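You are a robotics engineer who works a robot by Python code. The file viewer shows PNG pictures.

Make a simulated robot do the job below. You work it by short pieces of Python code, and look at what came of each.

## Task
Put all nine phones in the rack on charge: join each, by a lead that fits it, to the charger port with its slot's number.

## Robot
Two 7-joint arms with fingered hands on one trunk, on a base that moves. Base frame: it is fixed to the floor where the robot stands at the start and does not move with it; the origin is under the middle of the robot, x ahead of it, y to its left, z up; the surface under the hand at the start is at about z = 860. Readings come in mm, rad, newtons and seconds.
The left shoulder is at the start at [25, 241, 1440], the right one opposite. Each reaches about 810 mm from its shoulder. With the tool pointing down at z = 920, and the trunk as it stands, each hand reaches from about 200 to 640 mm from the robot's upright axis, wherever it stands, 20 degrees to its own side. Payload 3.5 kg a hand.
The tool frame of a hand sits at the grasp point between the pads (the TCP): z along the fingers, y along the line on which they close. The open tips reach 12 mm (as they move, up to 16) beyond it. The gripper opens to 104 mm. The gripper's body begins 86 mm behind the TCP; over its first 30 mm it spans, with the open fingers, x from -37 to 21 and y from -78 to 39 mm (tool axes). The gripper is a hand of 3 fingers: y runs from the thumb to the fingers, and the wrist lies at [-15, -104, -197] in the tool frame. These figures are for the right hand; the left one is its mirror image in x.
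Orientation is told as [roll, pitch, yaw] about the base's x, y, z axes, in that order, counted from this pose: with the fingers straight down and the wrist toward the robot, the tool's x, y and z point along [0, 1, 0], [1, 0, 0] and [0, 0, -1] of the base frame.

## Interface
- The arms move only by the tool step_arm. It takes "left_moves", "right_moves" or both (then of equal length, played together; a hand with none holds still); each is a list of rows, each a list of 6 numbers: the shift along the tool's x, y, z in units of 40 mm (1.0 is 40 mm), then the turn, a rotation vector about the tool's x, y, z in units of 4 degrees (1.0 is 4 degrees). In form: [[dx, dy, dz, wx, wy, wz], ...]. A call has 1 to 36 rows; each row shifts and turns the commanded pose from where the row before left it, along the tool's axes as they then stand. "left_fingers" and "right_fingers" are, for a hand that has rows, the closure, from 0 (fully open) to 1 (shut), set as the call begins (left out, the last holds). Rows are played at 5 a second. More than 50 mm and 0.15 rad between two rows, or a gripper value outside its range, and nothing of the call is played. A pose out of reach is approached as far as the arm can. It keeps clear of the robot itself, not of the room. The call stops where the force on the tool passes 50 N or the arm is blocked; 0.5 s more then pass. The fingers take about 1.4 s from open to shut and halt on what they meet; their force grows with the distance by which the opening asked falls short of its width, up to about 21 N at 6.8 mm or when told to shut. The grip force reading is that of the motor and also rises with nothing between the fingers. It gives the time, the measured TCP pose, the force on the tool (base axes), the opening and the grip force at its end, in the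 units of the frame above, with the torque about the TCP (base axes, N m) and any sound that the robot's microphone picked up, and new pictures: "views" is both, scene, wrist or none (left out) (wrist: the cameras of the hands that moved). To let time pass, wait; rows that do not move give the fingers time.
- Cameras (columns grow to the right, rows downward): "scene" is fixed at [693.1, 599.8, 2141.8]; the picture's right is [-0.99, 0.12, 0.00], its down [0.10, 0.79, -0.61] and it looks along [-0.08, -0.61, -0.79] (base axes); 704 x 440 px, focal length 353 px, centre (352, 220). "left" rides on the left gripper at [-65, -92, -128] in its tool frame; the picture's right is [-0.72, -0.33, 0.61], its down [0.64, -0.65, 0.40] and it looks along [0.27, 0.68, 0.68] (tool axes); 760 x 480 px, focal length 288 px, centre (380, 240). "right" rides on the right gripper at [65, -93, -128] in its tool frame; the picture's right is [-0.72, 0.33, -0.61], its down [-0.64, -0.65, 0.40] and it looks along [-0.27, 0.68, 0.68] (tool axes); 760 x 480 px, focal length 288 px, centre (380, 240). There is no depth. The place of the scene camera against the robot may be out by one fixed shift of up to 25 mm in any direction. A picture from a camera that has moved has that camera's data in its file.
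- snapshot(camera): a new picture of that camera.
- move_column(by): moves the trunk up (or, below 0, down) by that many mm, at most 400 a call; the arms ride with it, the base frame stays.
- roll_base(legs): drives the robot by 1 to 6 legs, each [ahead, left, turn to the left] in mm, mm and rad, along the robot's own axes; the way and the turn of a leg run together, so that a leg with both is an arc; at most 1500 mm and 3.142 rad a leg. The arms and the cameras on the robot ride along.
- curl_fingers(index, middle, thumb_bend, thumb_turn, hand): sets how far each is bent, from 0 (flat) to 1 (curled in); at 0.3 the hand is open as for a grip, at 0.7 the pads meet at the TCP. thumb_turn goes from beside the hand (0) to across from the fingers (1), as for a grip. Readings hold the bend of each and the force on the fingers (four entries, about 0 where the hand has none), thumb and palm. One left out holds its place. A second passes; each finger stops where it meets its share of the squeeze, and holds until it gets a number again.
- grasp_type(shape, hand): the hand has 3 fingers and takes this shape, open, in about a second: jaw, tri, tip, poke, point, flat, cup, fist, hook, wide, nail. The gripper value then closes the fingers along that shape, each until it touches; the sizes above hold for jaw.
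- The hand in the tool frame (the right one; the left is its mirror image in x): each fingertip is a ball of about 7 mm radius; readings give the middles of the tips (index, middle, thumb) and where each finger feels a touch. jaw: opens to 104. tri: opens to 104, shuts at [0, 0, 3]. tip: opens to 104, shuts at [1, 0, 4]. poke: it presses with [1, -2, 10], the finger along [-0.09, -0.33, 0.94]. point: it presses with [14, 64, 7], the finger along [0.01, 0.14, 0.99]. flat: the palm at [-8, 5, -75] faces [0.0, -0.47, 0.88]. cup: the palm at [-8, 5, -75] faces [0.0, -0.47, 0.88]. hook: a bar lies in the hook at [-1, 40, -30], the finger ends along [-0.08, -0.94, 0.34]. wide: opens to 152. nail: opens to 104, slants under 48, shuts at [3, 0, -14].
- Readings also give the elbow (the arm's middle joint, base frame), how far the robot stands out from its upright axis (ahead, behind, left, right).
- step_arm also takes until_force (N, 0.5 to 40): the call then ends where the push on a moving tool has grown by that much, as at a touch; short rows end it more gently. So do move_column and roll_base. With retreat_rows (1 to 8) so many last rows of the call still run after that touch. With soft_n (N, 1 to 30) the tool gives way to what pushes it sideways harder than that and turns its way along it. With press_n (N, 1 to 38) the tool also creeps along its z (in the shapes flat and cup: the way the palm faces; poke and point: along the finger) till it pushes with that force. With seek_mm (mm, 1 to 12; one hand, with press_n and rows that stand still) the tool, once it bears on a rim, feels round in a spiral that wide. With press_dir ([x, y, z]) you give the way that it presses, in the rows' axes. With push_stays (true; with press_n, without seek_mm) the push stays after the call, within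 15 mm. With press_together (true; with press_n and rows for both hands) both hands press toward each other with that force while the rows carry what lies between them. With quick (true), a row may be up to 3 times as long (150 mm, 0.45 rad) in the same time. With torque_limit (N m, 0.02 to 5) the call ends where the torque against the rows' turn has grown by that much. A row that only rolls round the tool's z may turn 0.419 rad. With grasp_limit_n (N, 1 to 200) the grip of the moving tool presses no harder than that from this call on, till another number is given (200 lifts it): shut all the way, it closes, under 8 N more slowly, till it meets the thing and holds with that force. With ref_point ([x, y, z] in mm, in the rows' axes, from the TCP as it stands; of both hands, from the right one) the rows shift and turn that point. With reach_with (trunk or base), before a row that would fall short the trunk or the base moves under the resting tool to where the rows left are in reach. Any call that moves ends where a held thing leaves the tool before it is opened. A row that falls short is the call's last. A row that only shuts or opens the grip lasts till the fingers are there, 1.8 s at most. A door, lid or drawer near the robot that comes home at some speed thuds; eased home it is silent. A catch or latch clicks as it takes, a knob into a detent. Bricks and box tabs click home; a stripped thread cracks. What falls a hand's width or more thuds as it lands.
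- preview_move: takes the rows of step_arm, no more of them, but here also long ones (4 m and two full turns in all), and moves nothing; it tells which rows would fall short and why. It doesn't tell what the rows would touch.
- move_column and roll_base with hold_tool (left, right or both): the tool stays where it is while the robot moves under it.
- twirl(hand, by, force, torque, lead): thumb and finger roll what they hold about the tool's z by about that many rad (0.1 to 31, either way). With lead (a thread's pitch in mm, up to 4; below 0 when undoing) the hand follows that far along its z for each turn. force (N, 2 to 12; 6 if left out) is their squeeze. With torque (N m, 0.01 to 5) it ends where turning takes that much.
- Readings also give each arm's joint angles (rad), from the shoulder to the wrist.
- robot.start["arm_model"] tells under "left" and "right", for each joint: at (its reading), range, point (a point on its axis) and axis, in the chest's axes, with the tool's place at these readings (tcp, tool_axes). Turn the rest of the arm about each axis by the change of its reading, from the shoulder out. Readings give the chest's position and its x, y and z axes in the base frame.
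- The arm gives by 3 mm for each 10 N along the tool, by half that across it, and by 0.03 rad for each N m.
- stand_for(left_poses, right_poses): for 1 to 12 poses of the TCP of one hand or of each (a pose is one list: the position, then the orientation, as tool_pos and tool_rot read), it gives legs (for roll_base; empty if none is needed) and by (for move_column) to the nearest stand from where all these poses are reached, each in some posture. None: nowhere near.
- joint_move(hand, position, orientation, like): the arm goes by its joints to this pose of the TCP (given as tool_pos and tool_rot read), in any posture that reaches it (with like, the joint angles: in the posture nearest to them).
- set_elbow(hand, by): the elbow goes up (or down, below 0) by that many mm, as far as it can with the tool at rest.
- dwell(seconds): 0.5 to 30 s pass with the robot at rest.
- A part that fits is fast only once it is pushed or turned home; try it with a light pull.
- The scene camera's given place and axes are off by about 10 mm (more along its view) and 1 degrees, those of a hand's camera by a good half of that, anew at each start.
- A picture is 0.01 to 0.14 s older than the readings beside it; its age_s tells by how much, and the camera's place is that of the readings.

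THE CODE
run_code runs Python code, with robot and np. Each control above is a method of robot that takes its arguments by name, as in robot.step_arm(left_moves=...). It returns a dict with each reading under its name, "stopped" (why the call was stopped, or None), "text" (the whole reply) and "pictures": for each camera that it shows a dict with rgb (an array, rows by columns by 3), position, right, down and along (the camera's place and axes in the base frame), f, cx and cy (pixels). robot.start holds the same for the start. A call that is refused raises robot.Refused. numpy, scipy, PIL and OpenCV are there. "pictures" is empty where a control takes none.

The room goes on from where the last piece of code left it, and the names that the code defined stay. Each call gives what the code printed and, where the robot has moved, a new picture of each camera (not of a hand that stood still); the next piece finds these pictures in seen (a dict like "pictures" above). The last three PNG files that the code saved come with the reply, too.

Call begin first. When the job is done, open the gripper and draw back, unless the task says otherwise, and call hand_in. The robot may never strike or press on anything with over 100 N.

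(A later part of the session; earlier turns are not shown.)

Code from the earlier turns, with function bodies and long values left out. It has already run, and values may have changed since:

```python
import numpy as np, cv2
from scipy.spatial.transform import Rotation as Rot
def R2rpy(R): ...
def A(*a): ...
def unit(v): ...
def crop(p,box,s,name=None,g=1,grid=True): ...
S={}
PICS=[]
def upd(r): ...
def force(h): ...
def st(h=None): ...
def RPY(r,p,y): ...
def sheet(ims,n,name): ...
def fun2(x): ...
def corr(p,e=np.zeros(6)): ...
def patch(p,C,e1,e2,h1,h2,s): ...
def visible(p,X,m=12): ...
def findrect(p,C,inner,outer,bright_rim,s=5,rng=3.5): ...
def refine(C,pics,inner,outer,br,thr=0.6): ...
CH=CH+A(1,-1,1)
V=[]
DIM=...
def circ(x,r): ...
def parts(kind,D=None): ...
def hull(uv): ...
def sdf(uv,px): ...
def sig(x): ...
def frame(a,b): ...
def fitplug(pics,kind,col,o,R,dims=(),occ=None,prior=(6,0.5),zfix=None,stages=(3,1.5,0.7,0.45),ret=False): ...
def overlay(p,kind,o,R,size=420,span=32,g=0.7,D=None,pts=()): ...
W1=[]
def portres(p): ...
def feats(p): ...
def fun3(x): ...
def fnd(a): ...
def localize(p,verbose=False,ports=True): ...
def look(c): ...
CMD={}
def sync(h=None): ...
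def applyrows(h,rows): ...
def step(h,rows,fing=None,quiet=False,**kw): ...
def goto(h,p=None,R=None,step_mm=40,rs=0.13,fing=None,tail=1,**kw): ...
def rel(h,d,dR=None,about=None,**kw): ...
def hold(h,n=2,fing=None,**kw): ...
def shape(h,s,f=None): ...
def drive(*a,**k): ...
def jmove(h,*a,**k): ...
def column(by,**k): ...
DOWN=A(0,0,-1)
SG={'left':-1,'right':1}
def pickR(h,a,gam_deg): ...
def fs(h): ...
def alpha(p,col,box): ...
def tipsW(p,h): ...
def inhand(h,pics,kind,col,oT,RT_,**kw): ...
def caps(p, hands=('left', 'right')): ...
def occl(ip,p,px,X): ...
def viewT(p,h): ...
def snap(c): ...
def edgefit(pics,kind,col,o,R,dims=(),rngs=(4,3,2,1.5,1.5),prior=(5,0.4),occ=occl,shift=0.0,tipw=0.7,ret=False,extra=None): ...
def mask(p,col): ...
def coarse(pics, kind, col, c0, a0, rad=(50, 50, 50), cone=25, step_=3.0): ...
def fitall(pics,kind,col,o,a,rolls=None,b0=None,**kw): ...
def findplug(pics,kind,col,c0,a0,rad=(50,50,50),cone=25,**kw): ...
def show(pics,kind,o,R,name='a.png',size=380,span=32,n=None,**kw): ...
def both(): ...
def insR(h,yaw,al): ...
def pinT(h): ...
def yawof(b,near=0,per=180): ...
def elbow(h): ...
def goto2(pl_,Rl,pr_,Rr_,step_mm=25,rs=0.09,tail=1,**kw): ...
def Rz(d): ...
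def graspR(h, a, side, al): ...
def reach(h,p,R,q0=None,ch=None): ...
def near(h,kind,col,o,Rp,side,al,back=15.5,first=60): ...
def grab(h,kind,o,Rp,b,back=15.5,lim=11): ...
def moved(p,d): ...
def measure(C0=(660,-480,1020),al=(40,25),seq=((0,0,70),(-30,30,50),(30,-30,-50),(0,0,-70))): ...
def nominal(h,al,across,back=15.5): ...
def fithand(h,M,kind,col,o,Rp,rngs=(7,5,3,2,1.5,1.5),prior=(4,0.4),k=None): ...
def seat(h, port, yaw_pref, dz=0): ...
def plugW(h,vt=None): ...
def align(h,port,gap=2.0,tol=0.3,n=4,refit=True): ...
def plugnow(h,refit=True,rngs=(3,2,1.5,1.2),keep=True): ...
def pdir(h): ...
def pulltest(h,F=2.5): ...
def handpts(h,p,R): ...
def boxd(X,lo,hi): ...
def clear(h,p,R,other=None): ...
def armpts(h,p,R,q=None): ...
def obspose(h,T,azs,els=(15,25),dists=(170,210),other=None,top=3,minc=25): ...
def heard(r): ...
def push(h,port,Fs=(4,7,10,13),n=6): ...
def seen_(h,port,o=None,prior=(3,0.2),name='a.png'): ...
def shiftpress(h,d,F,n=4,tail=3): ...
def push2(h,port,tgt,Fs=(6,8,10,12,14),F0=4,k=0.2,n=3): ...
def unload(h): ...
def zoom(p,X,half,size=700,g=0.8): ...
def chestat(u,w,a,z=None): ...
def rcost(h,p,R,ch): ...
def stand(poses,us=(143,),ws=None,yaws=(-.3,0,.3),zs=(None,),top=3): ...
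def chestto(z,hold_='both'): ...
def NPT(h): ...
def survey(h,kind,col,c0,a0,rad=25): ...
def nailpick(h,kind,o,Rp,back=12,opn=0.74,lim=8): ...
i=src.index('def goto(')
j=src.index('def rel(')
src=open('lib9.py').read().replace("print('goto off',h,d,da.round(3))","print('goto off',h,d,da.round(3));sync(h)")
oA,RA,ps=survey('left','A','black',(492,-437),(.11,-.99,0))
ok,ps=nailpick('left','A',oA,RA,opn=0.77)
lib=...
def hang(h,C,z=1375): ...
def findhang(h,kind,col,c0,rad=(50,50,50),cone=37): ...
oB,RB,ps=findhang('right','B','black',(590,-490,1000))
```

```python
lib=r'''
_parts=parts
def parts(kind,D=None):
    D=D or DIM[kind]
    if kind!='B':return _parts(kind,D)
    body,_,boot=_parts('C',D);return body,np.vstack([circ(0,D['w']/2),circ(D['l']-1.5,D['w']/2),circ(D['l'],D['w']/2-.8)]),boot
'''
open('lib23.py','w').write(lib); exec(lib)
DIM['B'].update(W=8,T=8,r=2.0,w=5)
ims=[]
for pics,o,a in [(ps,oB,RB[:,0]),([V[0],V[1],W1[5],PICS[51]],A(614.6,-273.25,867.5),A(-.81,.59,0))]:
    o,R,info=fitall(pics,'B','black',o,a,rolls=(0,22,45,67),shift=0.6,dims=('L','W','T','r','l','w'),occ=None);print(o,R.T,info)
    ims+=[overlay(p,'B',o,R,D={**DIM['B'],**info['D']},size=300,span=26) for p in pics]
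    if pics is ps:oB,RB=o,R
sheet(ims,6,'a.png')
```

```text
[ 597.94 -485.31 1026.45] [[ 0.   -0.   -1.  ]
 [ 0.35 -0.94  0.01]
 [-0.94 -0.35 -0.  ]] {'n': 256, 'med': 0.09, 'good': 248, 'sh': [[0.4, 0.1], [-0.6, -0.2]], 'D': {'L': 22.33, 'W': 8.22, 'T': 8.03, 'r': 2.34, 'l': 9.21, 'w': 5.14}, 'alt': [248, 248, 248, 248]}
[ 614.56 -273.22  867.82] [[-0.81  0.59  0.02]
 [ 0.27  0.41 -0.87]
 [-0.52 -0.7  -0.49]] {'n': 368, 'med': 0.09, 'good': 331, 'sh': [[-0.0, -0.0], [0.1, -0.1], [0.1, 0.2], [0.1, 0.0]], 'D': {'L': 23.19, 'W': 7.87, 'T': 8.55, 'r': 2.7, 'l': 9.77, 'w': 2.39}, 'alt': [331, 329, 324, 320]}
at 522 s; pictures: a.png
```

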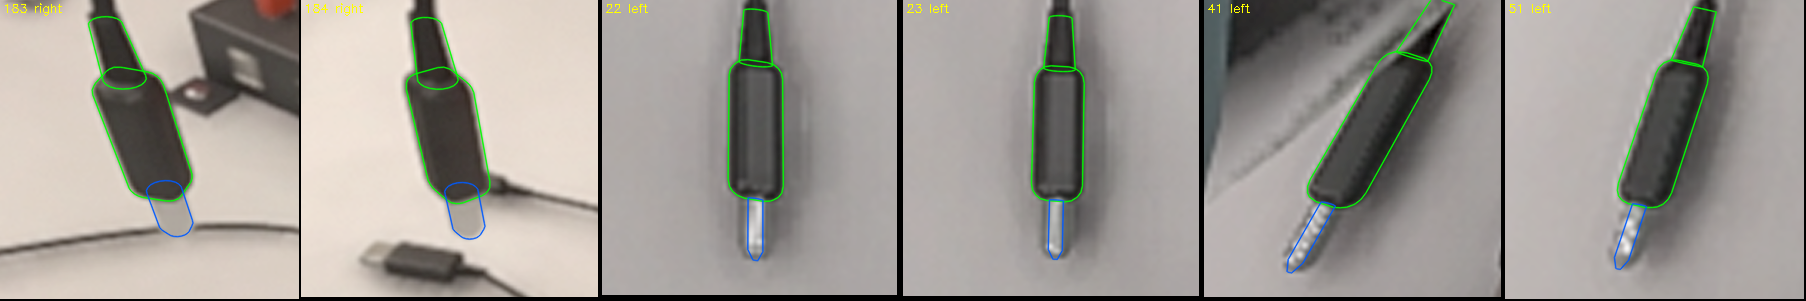

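```python
DIM['B'].update(L=23.0,W=8.2,T=8.2,r=2.4,l=9.4,w=5.0)
lib=r'''
def sides(h,kind,Rp,across=None,pref=0):
    # the side vector whose grasp yaw is nearest pref
    c=[]
    for k in ((1,2) if across is None else ((2,) if across=='W' else (1,))):
        for s in(1,-1):
            R=graspR(h,Rp[:,0],s*Rp[:,k],25);c.append((-(R[:,1]@Rz(pref)[:,0]),k,s))
    c.sort();s=c[0][2]*Rp[:,c[0][1]];print('grasp yaw',round(yawof(graspR(h,Rp[:,0],s,25)[:,1],0,360)));return s
def near(h,kind,col,o,Rp,side,al,back=16,first=60,old=()):
    R=graspR(h,Rp[:,0],side,al);G=o-back*Rp[:,0];ap=unit(side*0.8+R[:,2]*0.4)
    goto(h,G-R@pinT(h)-ap*first-R[:,1]*15,R,tail=3);a=look(h)
    goto(h,G-R@pinT(h)-side*22,R,step_mm=15,tail=6);b=look(h)
    o3,R3,i3=edgefit(list(old)+[a,b],kind,col,o,Rp,prior=(3,0.15),rngs=(7,5,3,2,1.5),shift=1.2)
    o2,R2,i2=edgefit([b],kind,col,o3,R3,prior=(0.5,0.05),rngs=(3,2,1.5))
    print('near: moved',o2-o,np.degrees(Rot.from_matrix(R2@Rp.T).as_rotvec()).round(0),i3,i2)
    return o2,R2,[a,b]
'''
open('lib24.py','w').write(lib); exec(lib)
s=sides('right','B',RB)
oB2,RB2,ps2=near('right','B','black',oB,RB,s,25,old=ps)
ps3=grab('right','B',oB2,RB2,ps2[1],back=16,lim=8)
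show(ps2+ps3,'B',oB2,RB2,size=380,span=35,pts=tipsW(ps3[1],'right'))
```

```text
grasp yaw 20
near: moved [-0.21  3.11 -2.37] [ 1. -0.  2.] {'n': 380, 'med': 0.1, 'good': 365, 'sh': [[2.6, -0.7], [-1.2, -0.4], [-1.4, -0.0], [-1.6, 0.1]]} {'n': 67, 'med': 0.07, 'good': 66}
go in [-7.98 25.43 -3.01]
right w 3.2 gf 5.6 ff [4.9, 0.1, 0.1, 0.0, 4.9, 0.1] tips [[0.0, 8.0, 4.4], [-8.1, -3.5, -54.5], [0.7, -10.3, 3.6]] touch ['right_touch: [[-0.1, 2.5, 3.8], -, [1.4, -6.2, 4.1]]'] F [ 0.6  0.  -0.2]
right w 3.2 gf 7.8 ff [8.0, 0.0, 0.0, 0.0, 8.0, 0.0] tips [[2.6, 8.1, 4.4], [-7.9, -3.5, -57.9], [0.7, -10.3, 3.6]] touch ['right_touch: [[0.9, 3.1, 4.6], -, [1.6, -6.4, 2.6]]'] F [-1.2  0.5  0. ]
at 530 s; pictures: scene, right, a.png
```

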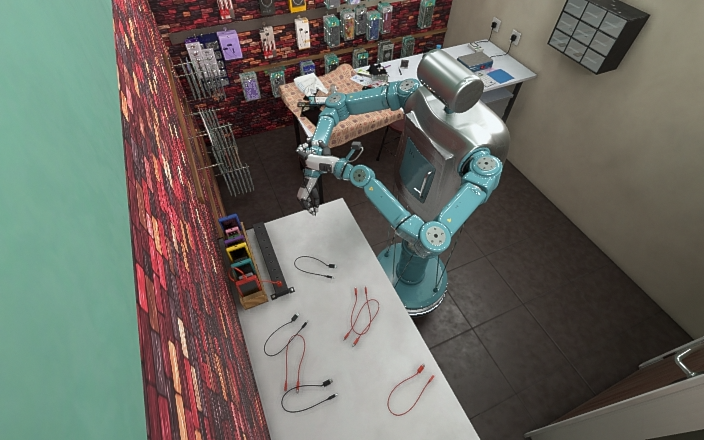

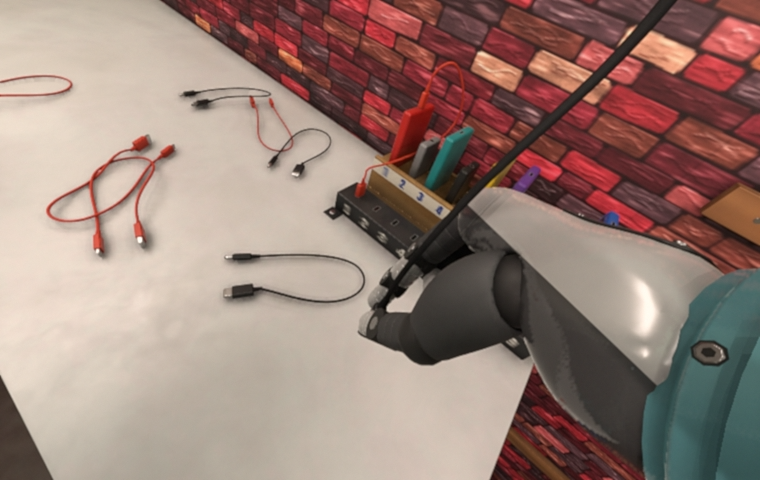

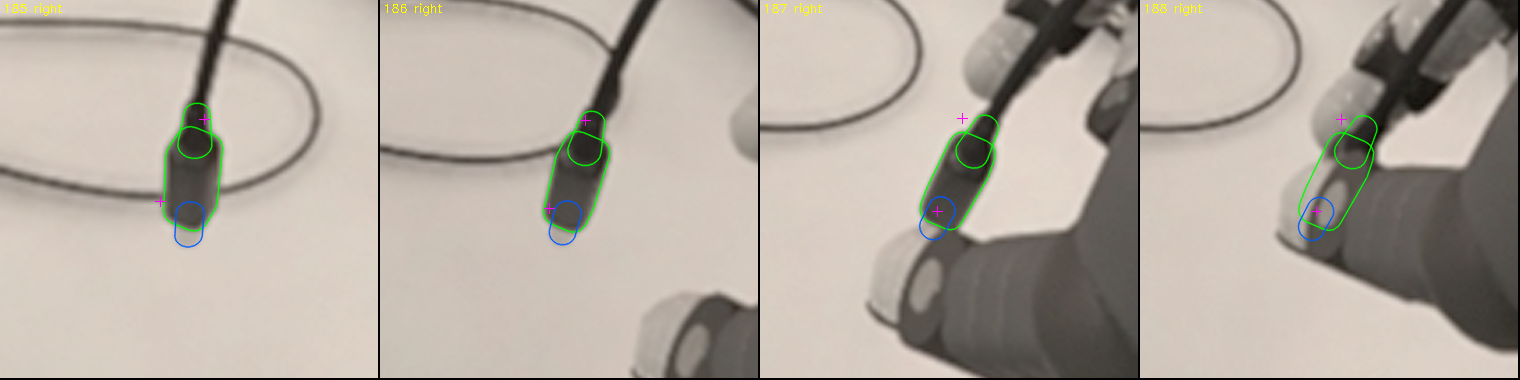

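```python
print(reach('right',(600,-520,1260),RPY(0,-10,0)),reach('left',(600,-400,1160),RPY(-90,0,0)))
goto2((600,-380,1280),RPY(-90,0,0),(600,-520,1080),RPY(10,-5,10));fs('right')
goto2((600,-380,1170),RPY(-90,0,0),(600,-520,1260),RPY(0,-10,0));fs('right');fs('left')
s1=snap('scene')
hold('left',4,0.55)
goto('left',(600,-300,1170),RPY(-90,0,0),step_mm=20)
shape('left','tip',0.72);fs('right')
goto('left',(610,-330,1020),RPY(-25,0,0),tail=8)
crop(s1,(260,100,420,260),4,'a.png')
```

```text
{'e': 0.0, 'mg': 0.44, 'j': 5, 'q': array([ 1.74,  0.54, -1.37,  1.87,  0.95, -1.57,  1.27]), 'el': array([ 378., -794., 1370.]), 'wr': array([ 463., -535., 1436.])} {'e': 0.0, 'mg': 0.72, 'j': 6, 'q': array([ 0.89,  0.71, -1.17,  1.68,  0.32,  0.08,  2.28]), 'el': array([ 299.,   -6., 1176.]), 'wr': array([ 496., -203., 1145.])}
right w 3.3 gf 7.8 ff [7.8, 0.0, 0.1, 0.1, 7.8, 0.1] tips [[2.6, 8.1, 4.4], [-7.9, -3.5, -57.9], [0.7, -10.3, 3.6]] touch ['right_touch: [[0.6, 3.0, 4.2], -, [0.9, -6.7, 3.3]]'] F [ 0.5 -0.   0.6]
right w 2.2 gf 7.5 ff [7.9, 0.0, 0.0, 0.1, 7.9, 0.0] tips [[2.6, 8.1, 4.4], [-7.9, -3.5, -57.9], [0.6, -10.2, 3.1]] touch ['right_touch: [[0.4, 2.9, 3.6], -, [0.6, -5.8, 4.3]]'] F [ 0.2 -0.4 -0.4]
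left w 10.8 gf 10.1 ff [10.4, 0.1, 0.1, 0.0, 9.7, 0.0] tips [[-3.8, 11.4, -14.4], [9.2, -1.8, -57.8], [-4.2, -14.7, -14.7]] touch ['left_touch: [[-3.4, 6.3, -13.2], -, [-3.9, -9.1, -14.9]]'] F [-0.4  0.7 -0.6]
right w 2.1 gf 8.2 ff [7.5, 0.1, 0.0, 0.0, 7.5, 0.1] tips [[2.6, 8.1, 4.4], [-7.9, -3.5, -57.9], [0.6, -10.2, 3.1]] touch ['right_touch: [[1.3, 2.4, 4.3], -, [1.1, -6.4, 4.7]]'] F [ 0.1 -0.8  0. ]
at 544 s; pictures: scene, right, left, a.png
```

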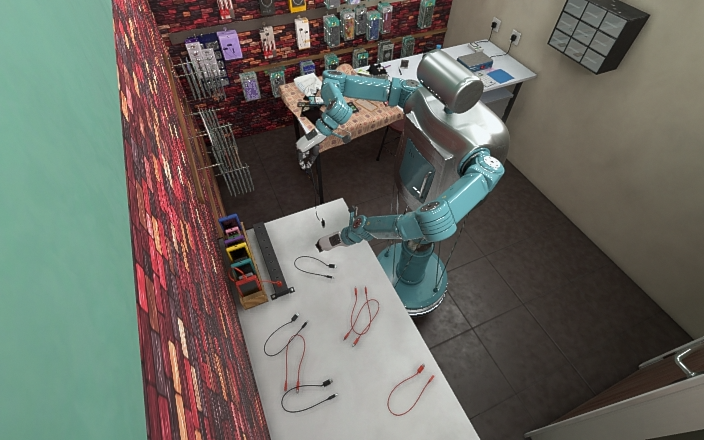

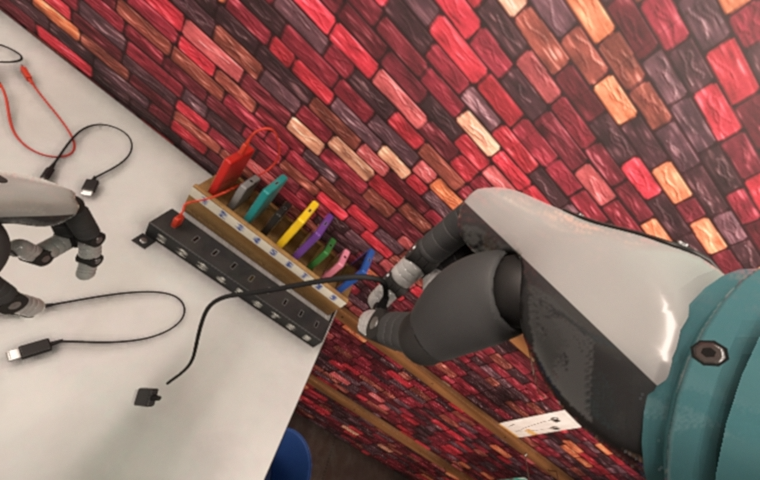

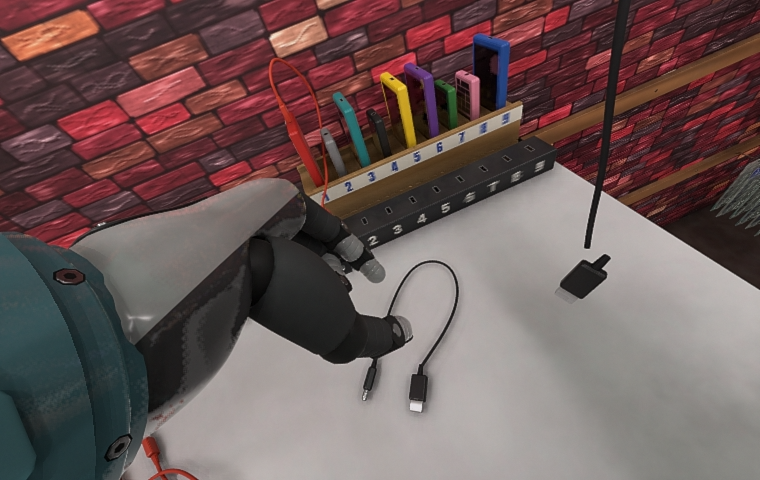

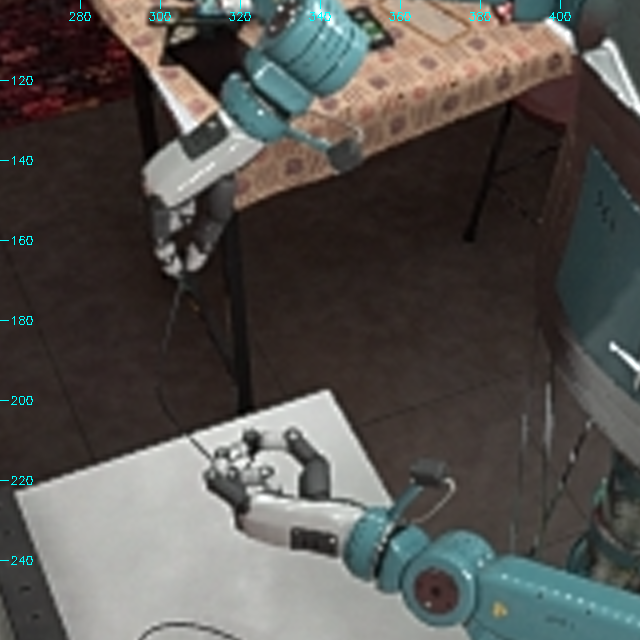

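```python
ims=[]
for i in range(4):
    upd(robot.dwell(seconds=0.7));a=snap('left');ims.append(crop(a,(520,200,660,340),3,grid=False));print(force('right'),S['right_finger forces'])
sheet(ims,4,'a.png')
```

```text
[-0.96 -0.45  0.6 ] [7.2, 0.0, 0.1, 0.1, 7.3, 0.0]
[-0.92  0.06  0.3 ] [7.2, 0.0, 0.0, 0.0, 7.3, 0.0]
[-0.15  0.56 -0.5 ] [7.2, 0.1, 0.0, 0.0, 7.2, 0.0]
[ 0.44  0.08 -0.3 ] [7.4, 0.1, 0.0, 0.0, 7.4, 0.1]
at 550 s; pictures: scene, a.png
```

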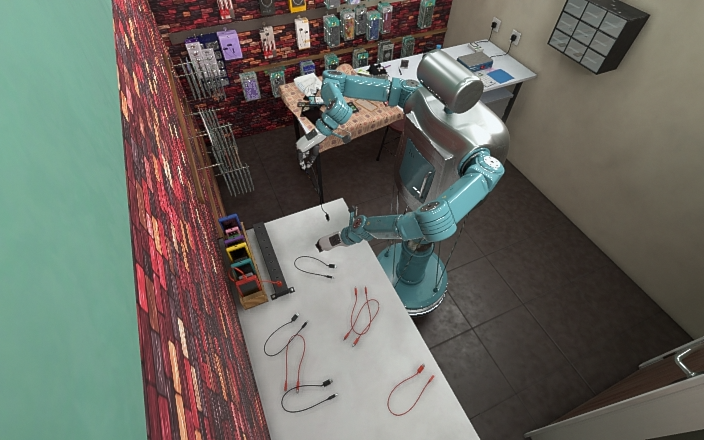

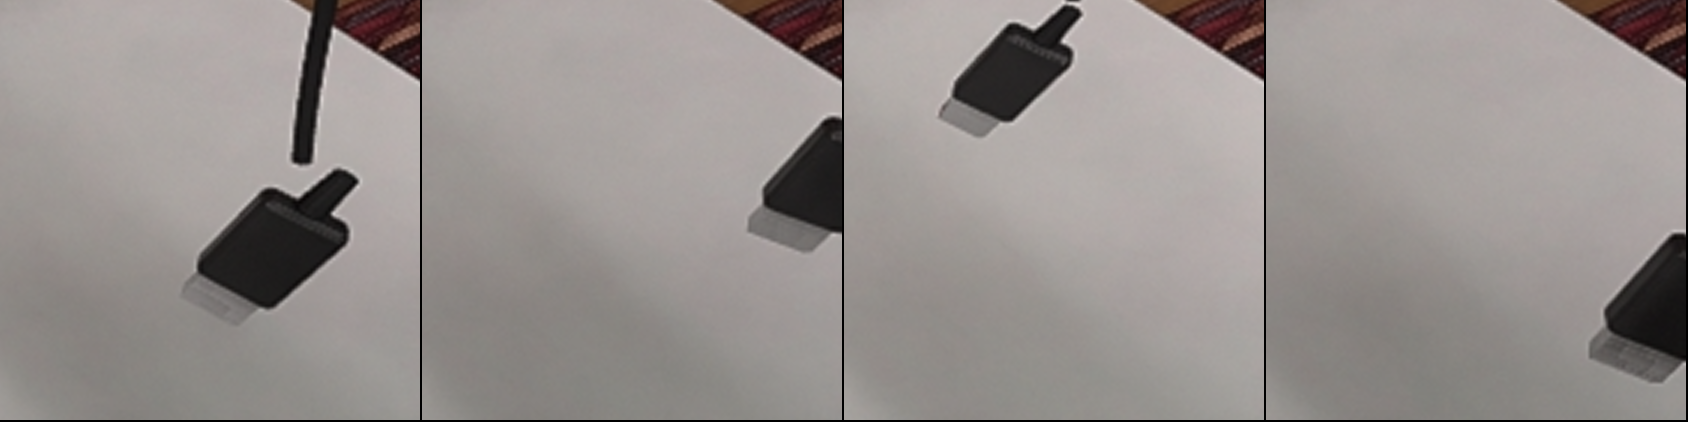

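```python
upd(robot.dwell(seconds=20))
ims=[]
for i in range(4):
    upd(robot.dwell(seconds=0.5));a=snap('left');ims.append(crop(a,(540,160,720,340),2,grid=False))
sheet(ims,4,'a.png');fs('right')
```

```text
right w 3.5 gf 8.6 ff [7.3, 0.0, 0.0, 0.0, 7.3, 0.1] tips [[0.8, 8.1, 4.2], [-7.9, -3.5, -57.9], [1.3, -10.0, 3.3]] touch ['right_touch: [[1.0, 3.7, 3.6], -, [0.8, -6.3, 3.2]]'] F [-0.2 -0.1  0.1]
at 574 s; pictures: scene, a.png
```

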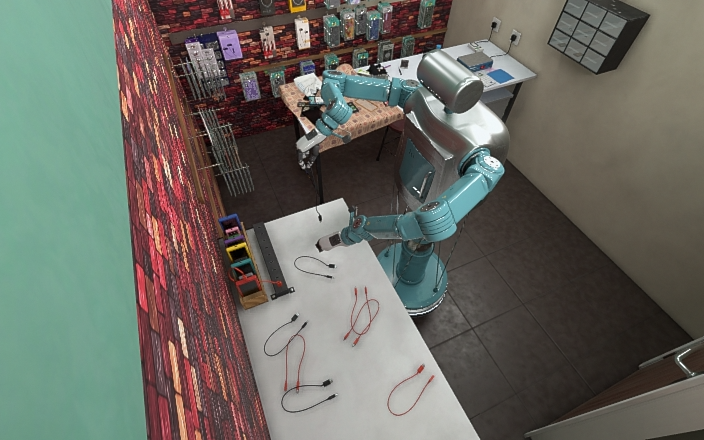

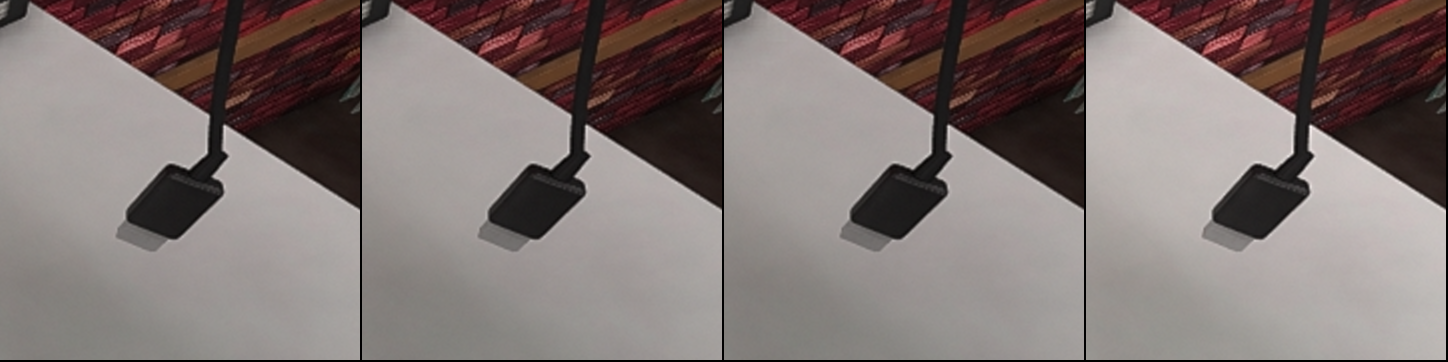

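```python
oA,RA,ps=findhang('left','A','black',(585,-455,1010),cone=50)
show(ps,'A',oA,RA)
lib=r'''
def options(h,o,Rp,al,back=16,spins=(0,),c=None):
    G=o-back*Rp[:,0];up=-DOWN-Rp[:,0]*(-DOWN@Rp[:,0])
    for sp in spins:
      for k in(2,1):
        for s in(1,-1):
            side=s*Rp[:,k];R=Rz(sp)@graspR(h,Rp[:,0],side,al)
            if R[0,1]<-0.3:continue
            r=reach(h,G,R);cab=R.T@-DOWN
            print('spin',sp,'k',k,'s',s,'across','W' if k==2 else 'T','rpy',np.degrees(R2rpy(R)).round(),'cord dir',(cab*A(SG[h],1,1)).round(2),'e',r['e'],'mg',r['mg'],'el',r['el'],'wr',r['wr'])
'''
open('lib25.py','w').write(lib); exec(lib)
options('left',oA,RA,35)
```

```text
hanging [ 577.67 -480.2   977.23] a [ 0.01  0.35 -0.94] b [0.77 0.6  0.23] c [ 0.64 -0.72 -0.27] {'n': 270, 'med': 0.08, 'good': 265, 'sh': [[0.4, 0.4], [0.2, 0.3]], 'alt': [265, 265, 265, 64], 'coarse': 0.9}
spin 0 k 2 s 1 across W rpy [-19. -13.  38.] cord dir [ 0.32  0.23 -0.92] e 0.0 mg 0.04 el [ 386. -307. 1333.] wr [ 416. -512. 1145.]
spin 0 k 1 s -1 across T rpy [-21.  15. -48.] cord dir [ 0.35 -0.27 -0.9 ] e 0.0 mg 0.03 el [ 406. -248. 1327.] wr [ 606. -390. 1192.]
at 578 s; pictures: scene, left, a.png
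```

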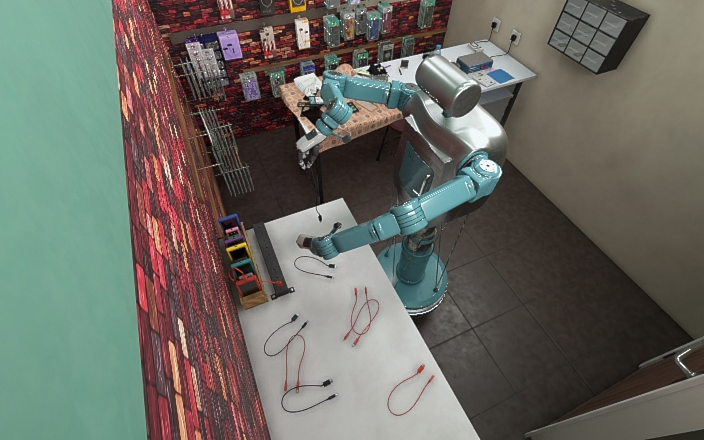

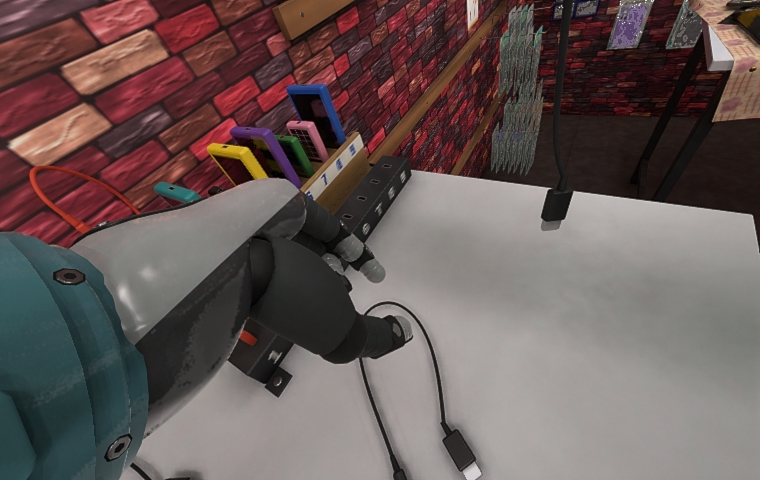

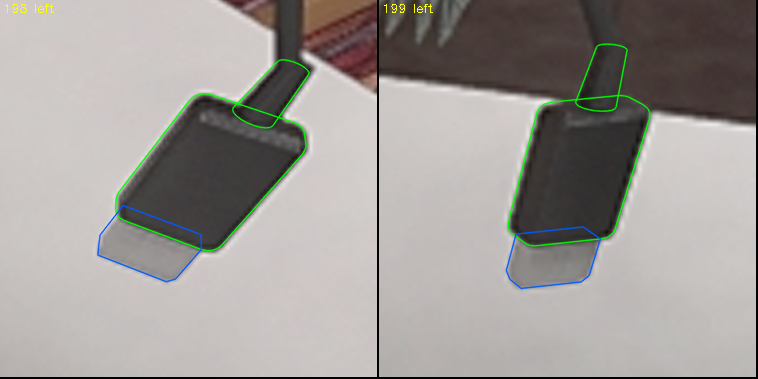

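```python
print(S['left_joint angles'],elbow('left'))
r=upd(robot.set_elbow(hand='left',by=-100));sync('left');print(S['left_joint angles'],elbow('left'))
oA2,RA2,ps2=near('left','A','black',oA,RA,-RA[:,1],40,old=ps)
ps3=grab('left','A',oA2,RA2,ps2[1],back=16,lim=11)
show(ps2+ps3,'A',oA2,RA2,size=380,span=35,pts=tipsW(ps3[1],'left'))
```

```text
[1.689, 0.204, -2.457, 0.897, 0.094, 0.609, 2.316] [ 410.11 -139.47 1314.5 ]
[1.248, 0.344, -1.302, 0.899, -1.351, 0.904, 2.889] [ 385.26 -107.35 1215.5 ]
near: moved [-0.35 -0.17  0.01] [-1. -0. -0.] {'n': 461, 'med': 0.1, 'good': 454, 'sh': [[0.0, 0.1], [-0.2, 0.3], [0.2, -0.1], [0.3, -0.0]]} {'n': 100, 'med': 0.13, 'good': 98}
go in [-17.58 -13.78  -4.17]
left w 0.9 gf 4.7 ff [5.4, 0.0, 0.0, 0.0, 5.2, 0.0] tips [[-1.0, 6.7, 4.6], [9.7, -3.5, -55.1], [-0.7, -12.1, 2.2]] touch ['left_touch: [[-0.8, 3.3, 4.4], -, [0.0, -6.2, 4.2]]'] F [-0.5  0.2 -0.3]
left w 0.2 gf 11.1 ff [10.7, 0.1, 0.1, 0.0, 10.7, 0.1] tips [[-1.7, 5.6, 5.9], [9.4, -3.0, -58.2], [-0.7, -11.5, 3.3]] touch ['left_touch: [[-1.9, 2.0, 4.4], -, [-1.2, -6.4, 4.6]]'] F [-0.1  0.  -0.5]
at 588 s; pictures: scene, left, a.png
```

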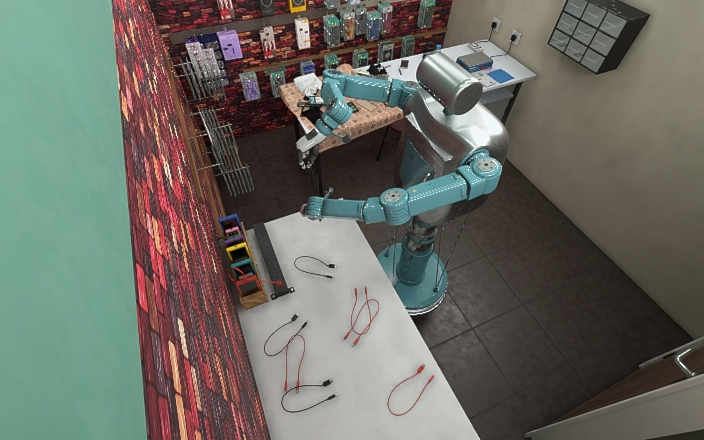

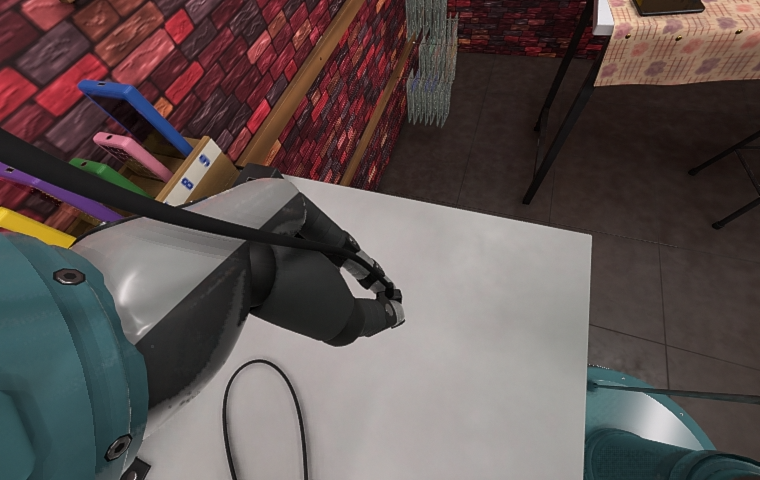

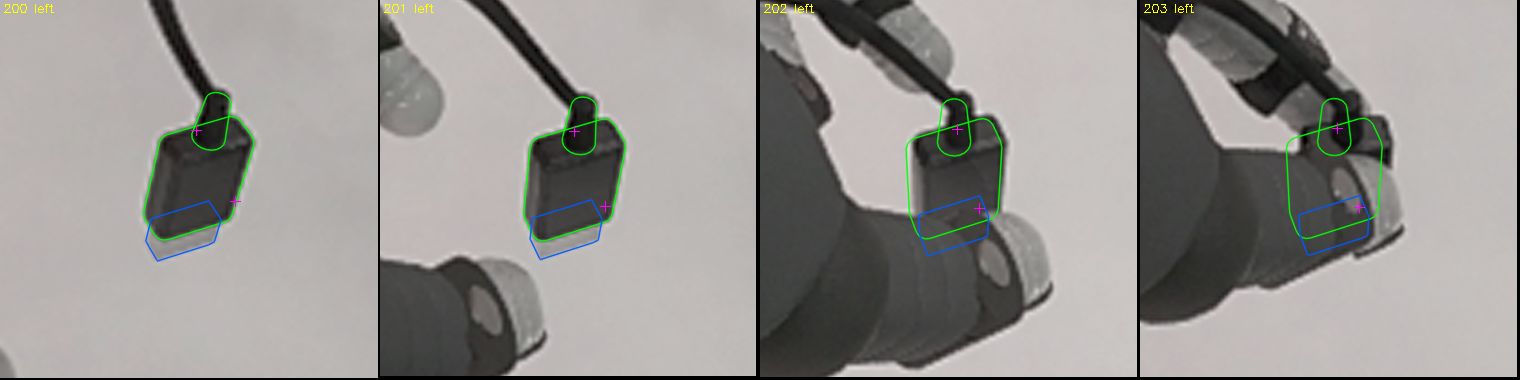

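```python
st()
goto('right',(670,-600,1150),RPY(20,-5,0),step_mm=15)
print(reach('left',(640,-420,1010),insR('left',0,40)))
goto2((640,-420,1010),insR('left',0,40),(660,-570,1070),insR('right',0,25),step_mm=15,rs=0.07);st();fs('left');fs('right')
```

```text
left p [ 580.37 -487.75  994.9 ] rpy [-26.   15.2 -48.8] F [-0.1  0.  -0.5] w 0.2 gf 11.1 q [ 1.46 -0.03 -1.86  0.72 -0.96  0.93  3.01]
right p [ 599.57 -521.01 1258.4 ] rpy [ -0.1 -10.1   0.1] F [0.8 0.5 0.2] w 3.6 gf 8.4 q [ 1.76  0.54 -1.37  1.86  0.97 -1.57  1.26]
base [  72.54 -423.26   -0.  ] chest [  88.58 -423.28 1324.3 ] t 587.6 stopped None
{'e': 0.0, 'mg': 0.03, 'j': 6, 'q': array([ 1.74,  0.29, -2.38,  1.47,  0.01, -0.26,  2.97]), 'el': array([ 404., -117., 1336.]), 'wr': array([ 535., -282., 1151.])}
left p [ 640.01 -420.33 1008.9 ] rpy [-39.9  -0.3  -0.3] F [-1.  -0.5 -0.1] w 0.2 gf 10.9 q [ 1.71  0.3  -2.35  1.45  0.05 -0.26  2.89]
right p [ 661.91 -570.61 1067.6 ] rpy [25.  -0.3 -0.2] F [-0.4 -0.4 -0.4] w 3.3 gf 7.1 q [ 1.29  0.73 -1.35  1.54  1.06 -0.83  1.04]
base [  72.54 -423.26   -0.  ] chest [  88.55 -423.38 1326.7 ] t 593.6 stopped None
left w 0.2 gf 10.9 ff [12.2, 0.1, 0.1, 0.0, 12.2, 0.1] tips [[-1.3, 4.4, 4.0], [9.4, -3.0, -58.2], [1.0, -10.5, 3.4]] touch ['left_touch: [[-1.3, 1.2, 3.5], -, [0.3, -6.0, 3.2]]'] F [-1.  -0.5 -0.1]
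right w 3.3 gf 7.1 ff [8.1, 0.0, 0.0, 0.0, 8.0, 0.0] tips [[0.8, 8.1, 4.2], [-7.9, -3.5, -57.9], [0.7, -10.0, 3.4]] touch ['right_touch: [[1.4, 3.6, 4.0], -, [0.8, -5.0, 3.4]]'] F [-0.4 -0.4 -0.4]
at 594 s; pictures: scene, right, left
```

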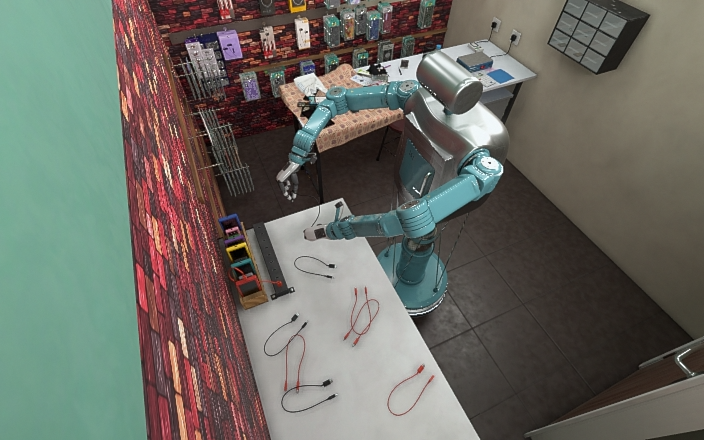

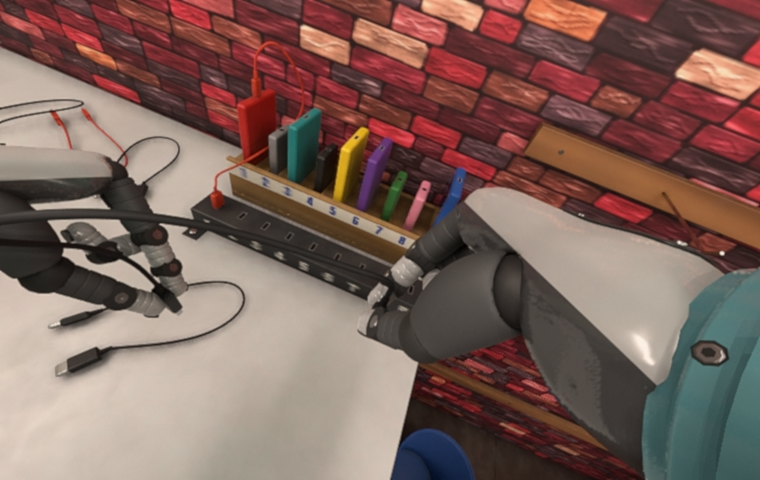

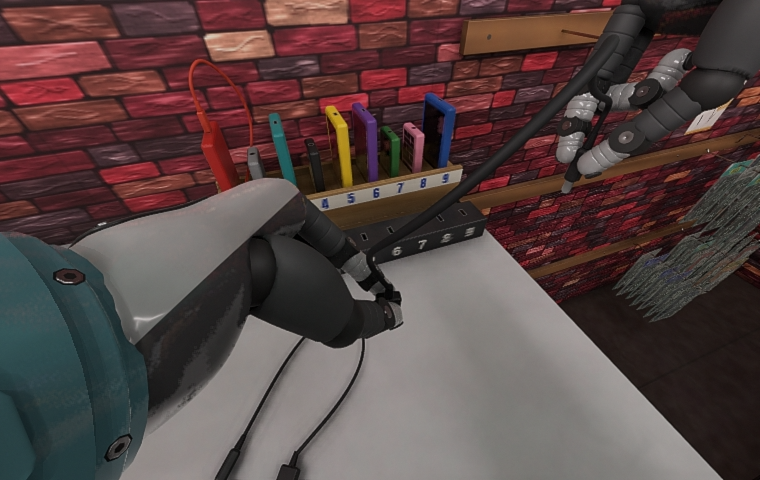

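```python
chestto(1200);st()
r=upd(robot.set_elbow(hand='left',by=-120));sync('left');print(S['left_joint angles'],elbow('left'))
drive(140,-470,0,hold_tool='both');st()
M=measure(C0=(670,-500,1020),seq=((0,0,-70),(25,25,-50),(-30,-30,40),(0,0,70)))
ims=fithand('left',M,'A','black',*nominal('left',40,'T',16))+fithand('right',M,'B','black',*nominal('right',25,'W',16))
sheet(ims,4,'a.png');st()
```

```text
left p [ 639.89 -420.4  1010.8 ] rpy [-39.9  -0.3  -0.5] F [ 0.5  0.3 -0.4] w 0.2 gf 11.7 q [ 2.21  0.3  -2.48  1.75  0.29 -0.26  2.92]
right p [ 660.59 -570.85 1070.5 ] rpy [25.2  0.1 -0.2] F [-0.   0.3  0.5] w 3.3 gf 8.0 q [ 1.56  0.8  -1.24  1.71  1.21 -1.1   1.08]
base [  72.54 -423.26   -0.  ] chest [ 114.12 -424.33 1205.6 ] t 596.1 stopped None
[1.78, 0.576, -1.829, 1.761, 0.913, -0.6, 1.829] [ 404.21  -40.79 1213.3 ]
left p [ 638.51 -419.79 1009.8 ] rpy [-39.9  -0.3  -0.5] F [ 0.5 -0.5  0.3] w 0.2 gf 11.2 q [ 1.74  0.82 -1.8   2.1   0.76 -0.7   1.92]
right p [ 661.2  -569.47 1070.6 ] rpy [25.2  0.1 -0.2] F [-0.4  0.1  0.4] w 3.3 gf 7.9 q [ 1.56  0.8  -1.26  2.02  1.09 -1.21  1.38]
base [ 139.53 -471.2    -0.  ] chest [ 183.7  -469.18 1202.3 ] t 600.3 stopped None
left o [10.95 -2.11 16.44] al 42.7 tilt_y -2.5 b [-0.73 -0.1   0.67] pinch in plug [-16.92   0.     0.12] {'n': 278, 'med': 0.22, 'good': 203, 'sh': [[0.7, -0.5], [-0.3, 0.2], [-0.4, 0.4], [0.1, -0.2]]}
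right o [-6.24 -1.08 17.83] al 21.6 tilt_y -2.7 b [-0.01  1.    0.05] pinch in plug [-15.3   -1.12  -1.18] {'n': 237, 'med': 0.23, 'good': 187, 'sh': [[0.1, 0.2], [-0.2, -0.0], [0.4, 0.2], [0.1, -0.0]]}
left p [ 671.2  -430.55 1054.3 ] rpy [-39.9  -0.1  -0.2] F [-0.3  0.5  0. ] w 0.2 gf 10.8 q [ 1.95  0.73 -1.9   1.97  0.98 -0.62  1.86]
right p [ 669.67 -569.04  984.6 ] rpy [25.   0.1 -0.2] F [ 0.  -0.6 -0.5] w 3.3 gf 8.2 q [ 1.42  0.8  -1.37  1.98  0.9  -1.05  1.41]
base [ 139.63 -471.23   -0.  ] chest [ 183.67 -469.28 1202.7 ] t 608.1 stopped None
at 608 s; pictures: scene, right, left, a.png
```

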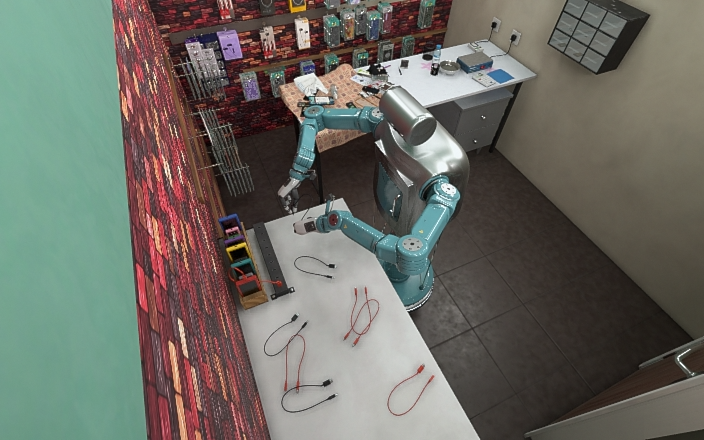

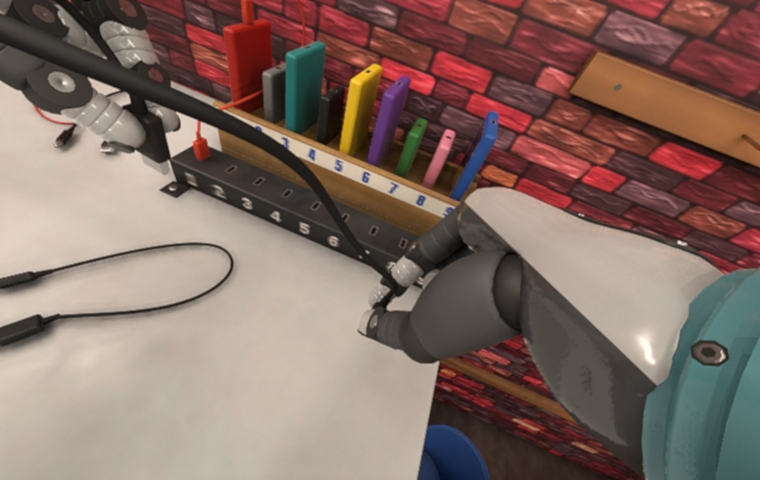

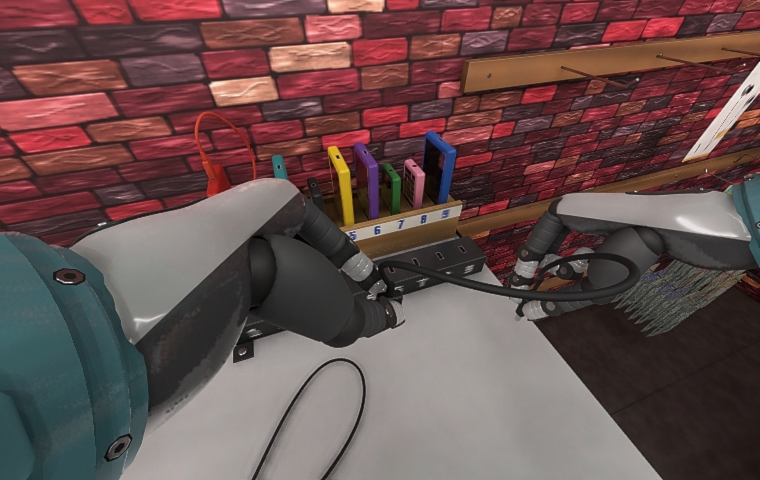

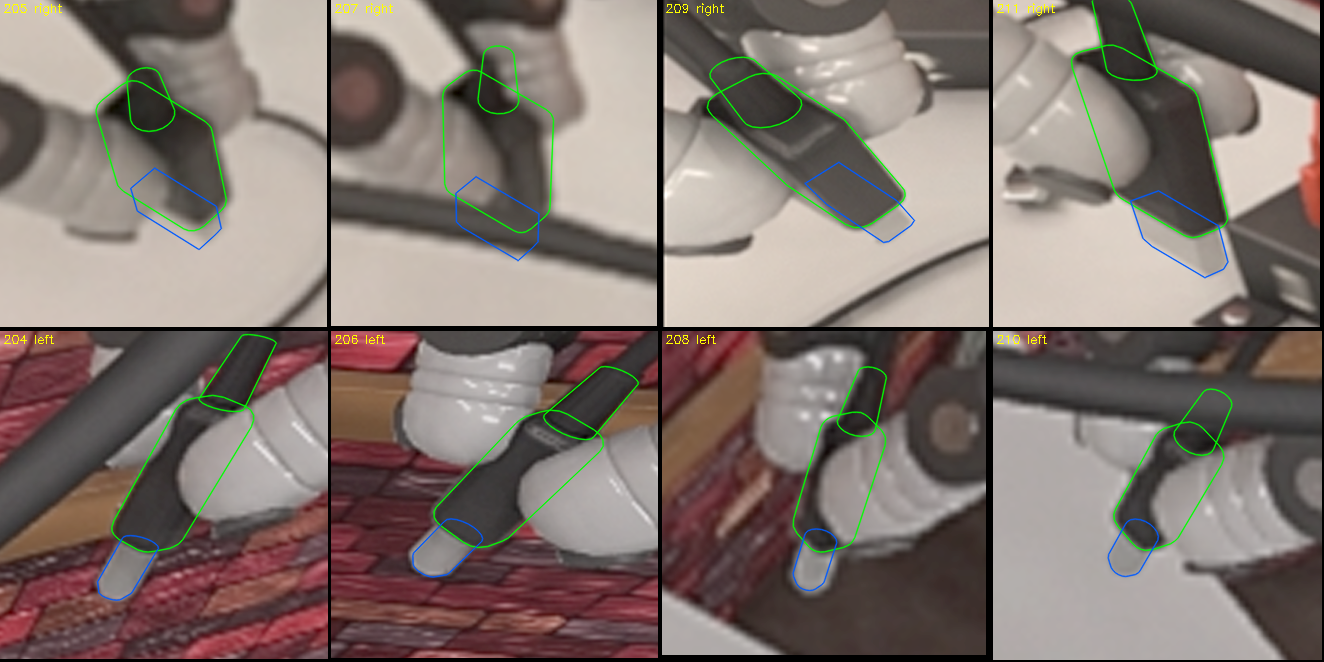

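```python
lib=r'''
def overA(i,dw=-231):
    w=CH[i][1]
    chestto(1137);drive(143,w-165,-0.15,hold_tool='both')
    p,R=seat('left',CH[i],90,45);po,Ro=A(730,w+dw,970),RPY(15,-30,10)
    print(reach('left',p,R),round(clear('right',po,Ro,armpts('left',p,R))))
    goto2((720,w-45,1020),insR('left',30,38),(690,w+dw,1000),RPY(20,-15,5),step_mm=15,rs=0.07)
    goto2(p+A(-25,0,20),R,po,Ro,step_mm=15,rs=0.07);goto('left',p,R,step_mm=10,tail=2)
    rel('left',(0,0,-20),step_mm=8,tail=2)
    o,Rp,ps,info=plugnow('left',rngs=(5,3,2,1.5,1.2));print(info)
    o,Rp,ps=align('left',CH[i],gap=4.5,tol=0.4,n=3)
    show(ps,'A',o,Rp,size=480,span=32,pts=[CH[i]]);fs('left');fs('right');return o,Rp
'''
open('lib26.py','w').write(lib); exec(lib)
o,Rp=overA(1)
```

```text
{'e': 5.0, 'mg': 0.03, 'j': 5, 'q': array([ 1.74,  0.46, -1.67,  1.52,  0.72, -1.98,  2.97]), 'el': array([ 559., -216., 1124.]), 'wr': array([ 684., -465., 1094.])} 53
STOP stopped in row 9 (left hand): the arm was blocked; the commanded pose is now the measured one
{'n': 50, 'med': 0.13, 'good': 42, 'dpin': [-1.1, 0.0, -0.1], 'da': [0.2, 4.7, 3.3], 'nloc': (126, 596)}
align [  1.13  -0.29 -13.66] [-2.3 -5.2  3.2] {'n': 50, 'med': 0.14, 'good': 41, 'dpin': [-0.1, -0.1, -0.2], 'da': [-0.1, 0.1, 1.1], 'nloc': (123, 598)}
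align [0.69 0.2  0.08] [-0.1 -0.9  0.1] {'n': 17, 'med': 0.1, 'good': 17, 'dpin': [0.1, -0.2, 0.1], 'da': [-0.1, 0.9, 0.3], 'nloc': (108, 661)}
align [-0.05 -0.17  0.8 ] [-0.3  0.2 -0.5] {'n': 17, 'med': 0.07, 'good': 17, 'dpin': [0.0, -0.0, 0.0], 'da': [-0.2, -0.1, -0.0], 'nloc': (121, 633)}
left w 0.2 gf 10.9 ff [12.4, 0.0, 0.0, 0.0, 12.6, 0.1] tips [[-1.4, 6.3, 5.1], [9.4, -3.0, -58.2], [0.9, -11.0, 3.3]] touch ['left_touch: [[-1.0, 2.2, 3.3], -, [-0.6, -6.2, 4.6]]'] F [0.  0.5 0.6]
right w 1.0 gf 8.1 ff [7.4, 0.0, 0.1, 0.1, 7.4, 0.0] tips [[1.6, 7.8, 3.9], [-7.9, -3.5, -57.9], [-0.7, -9.7, 2.8]] touch ['right_touch: [[0.8, 3.6, 4.2], -, [0.3, -4.5, 3.8]]'] F [-0.4 -0.3 -0.5]
at 625 s; pictures: scene, right, left, a.png
```

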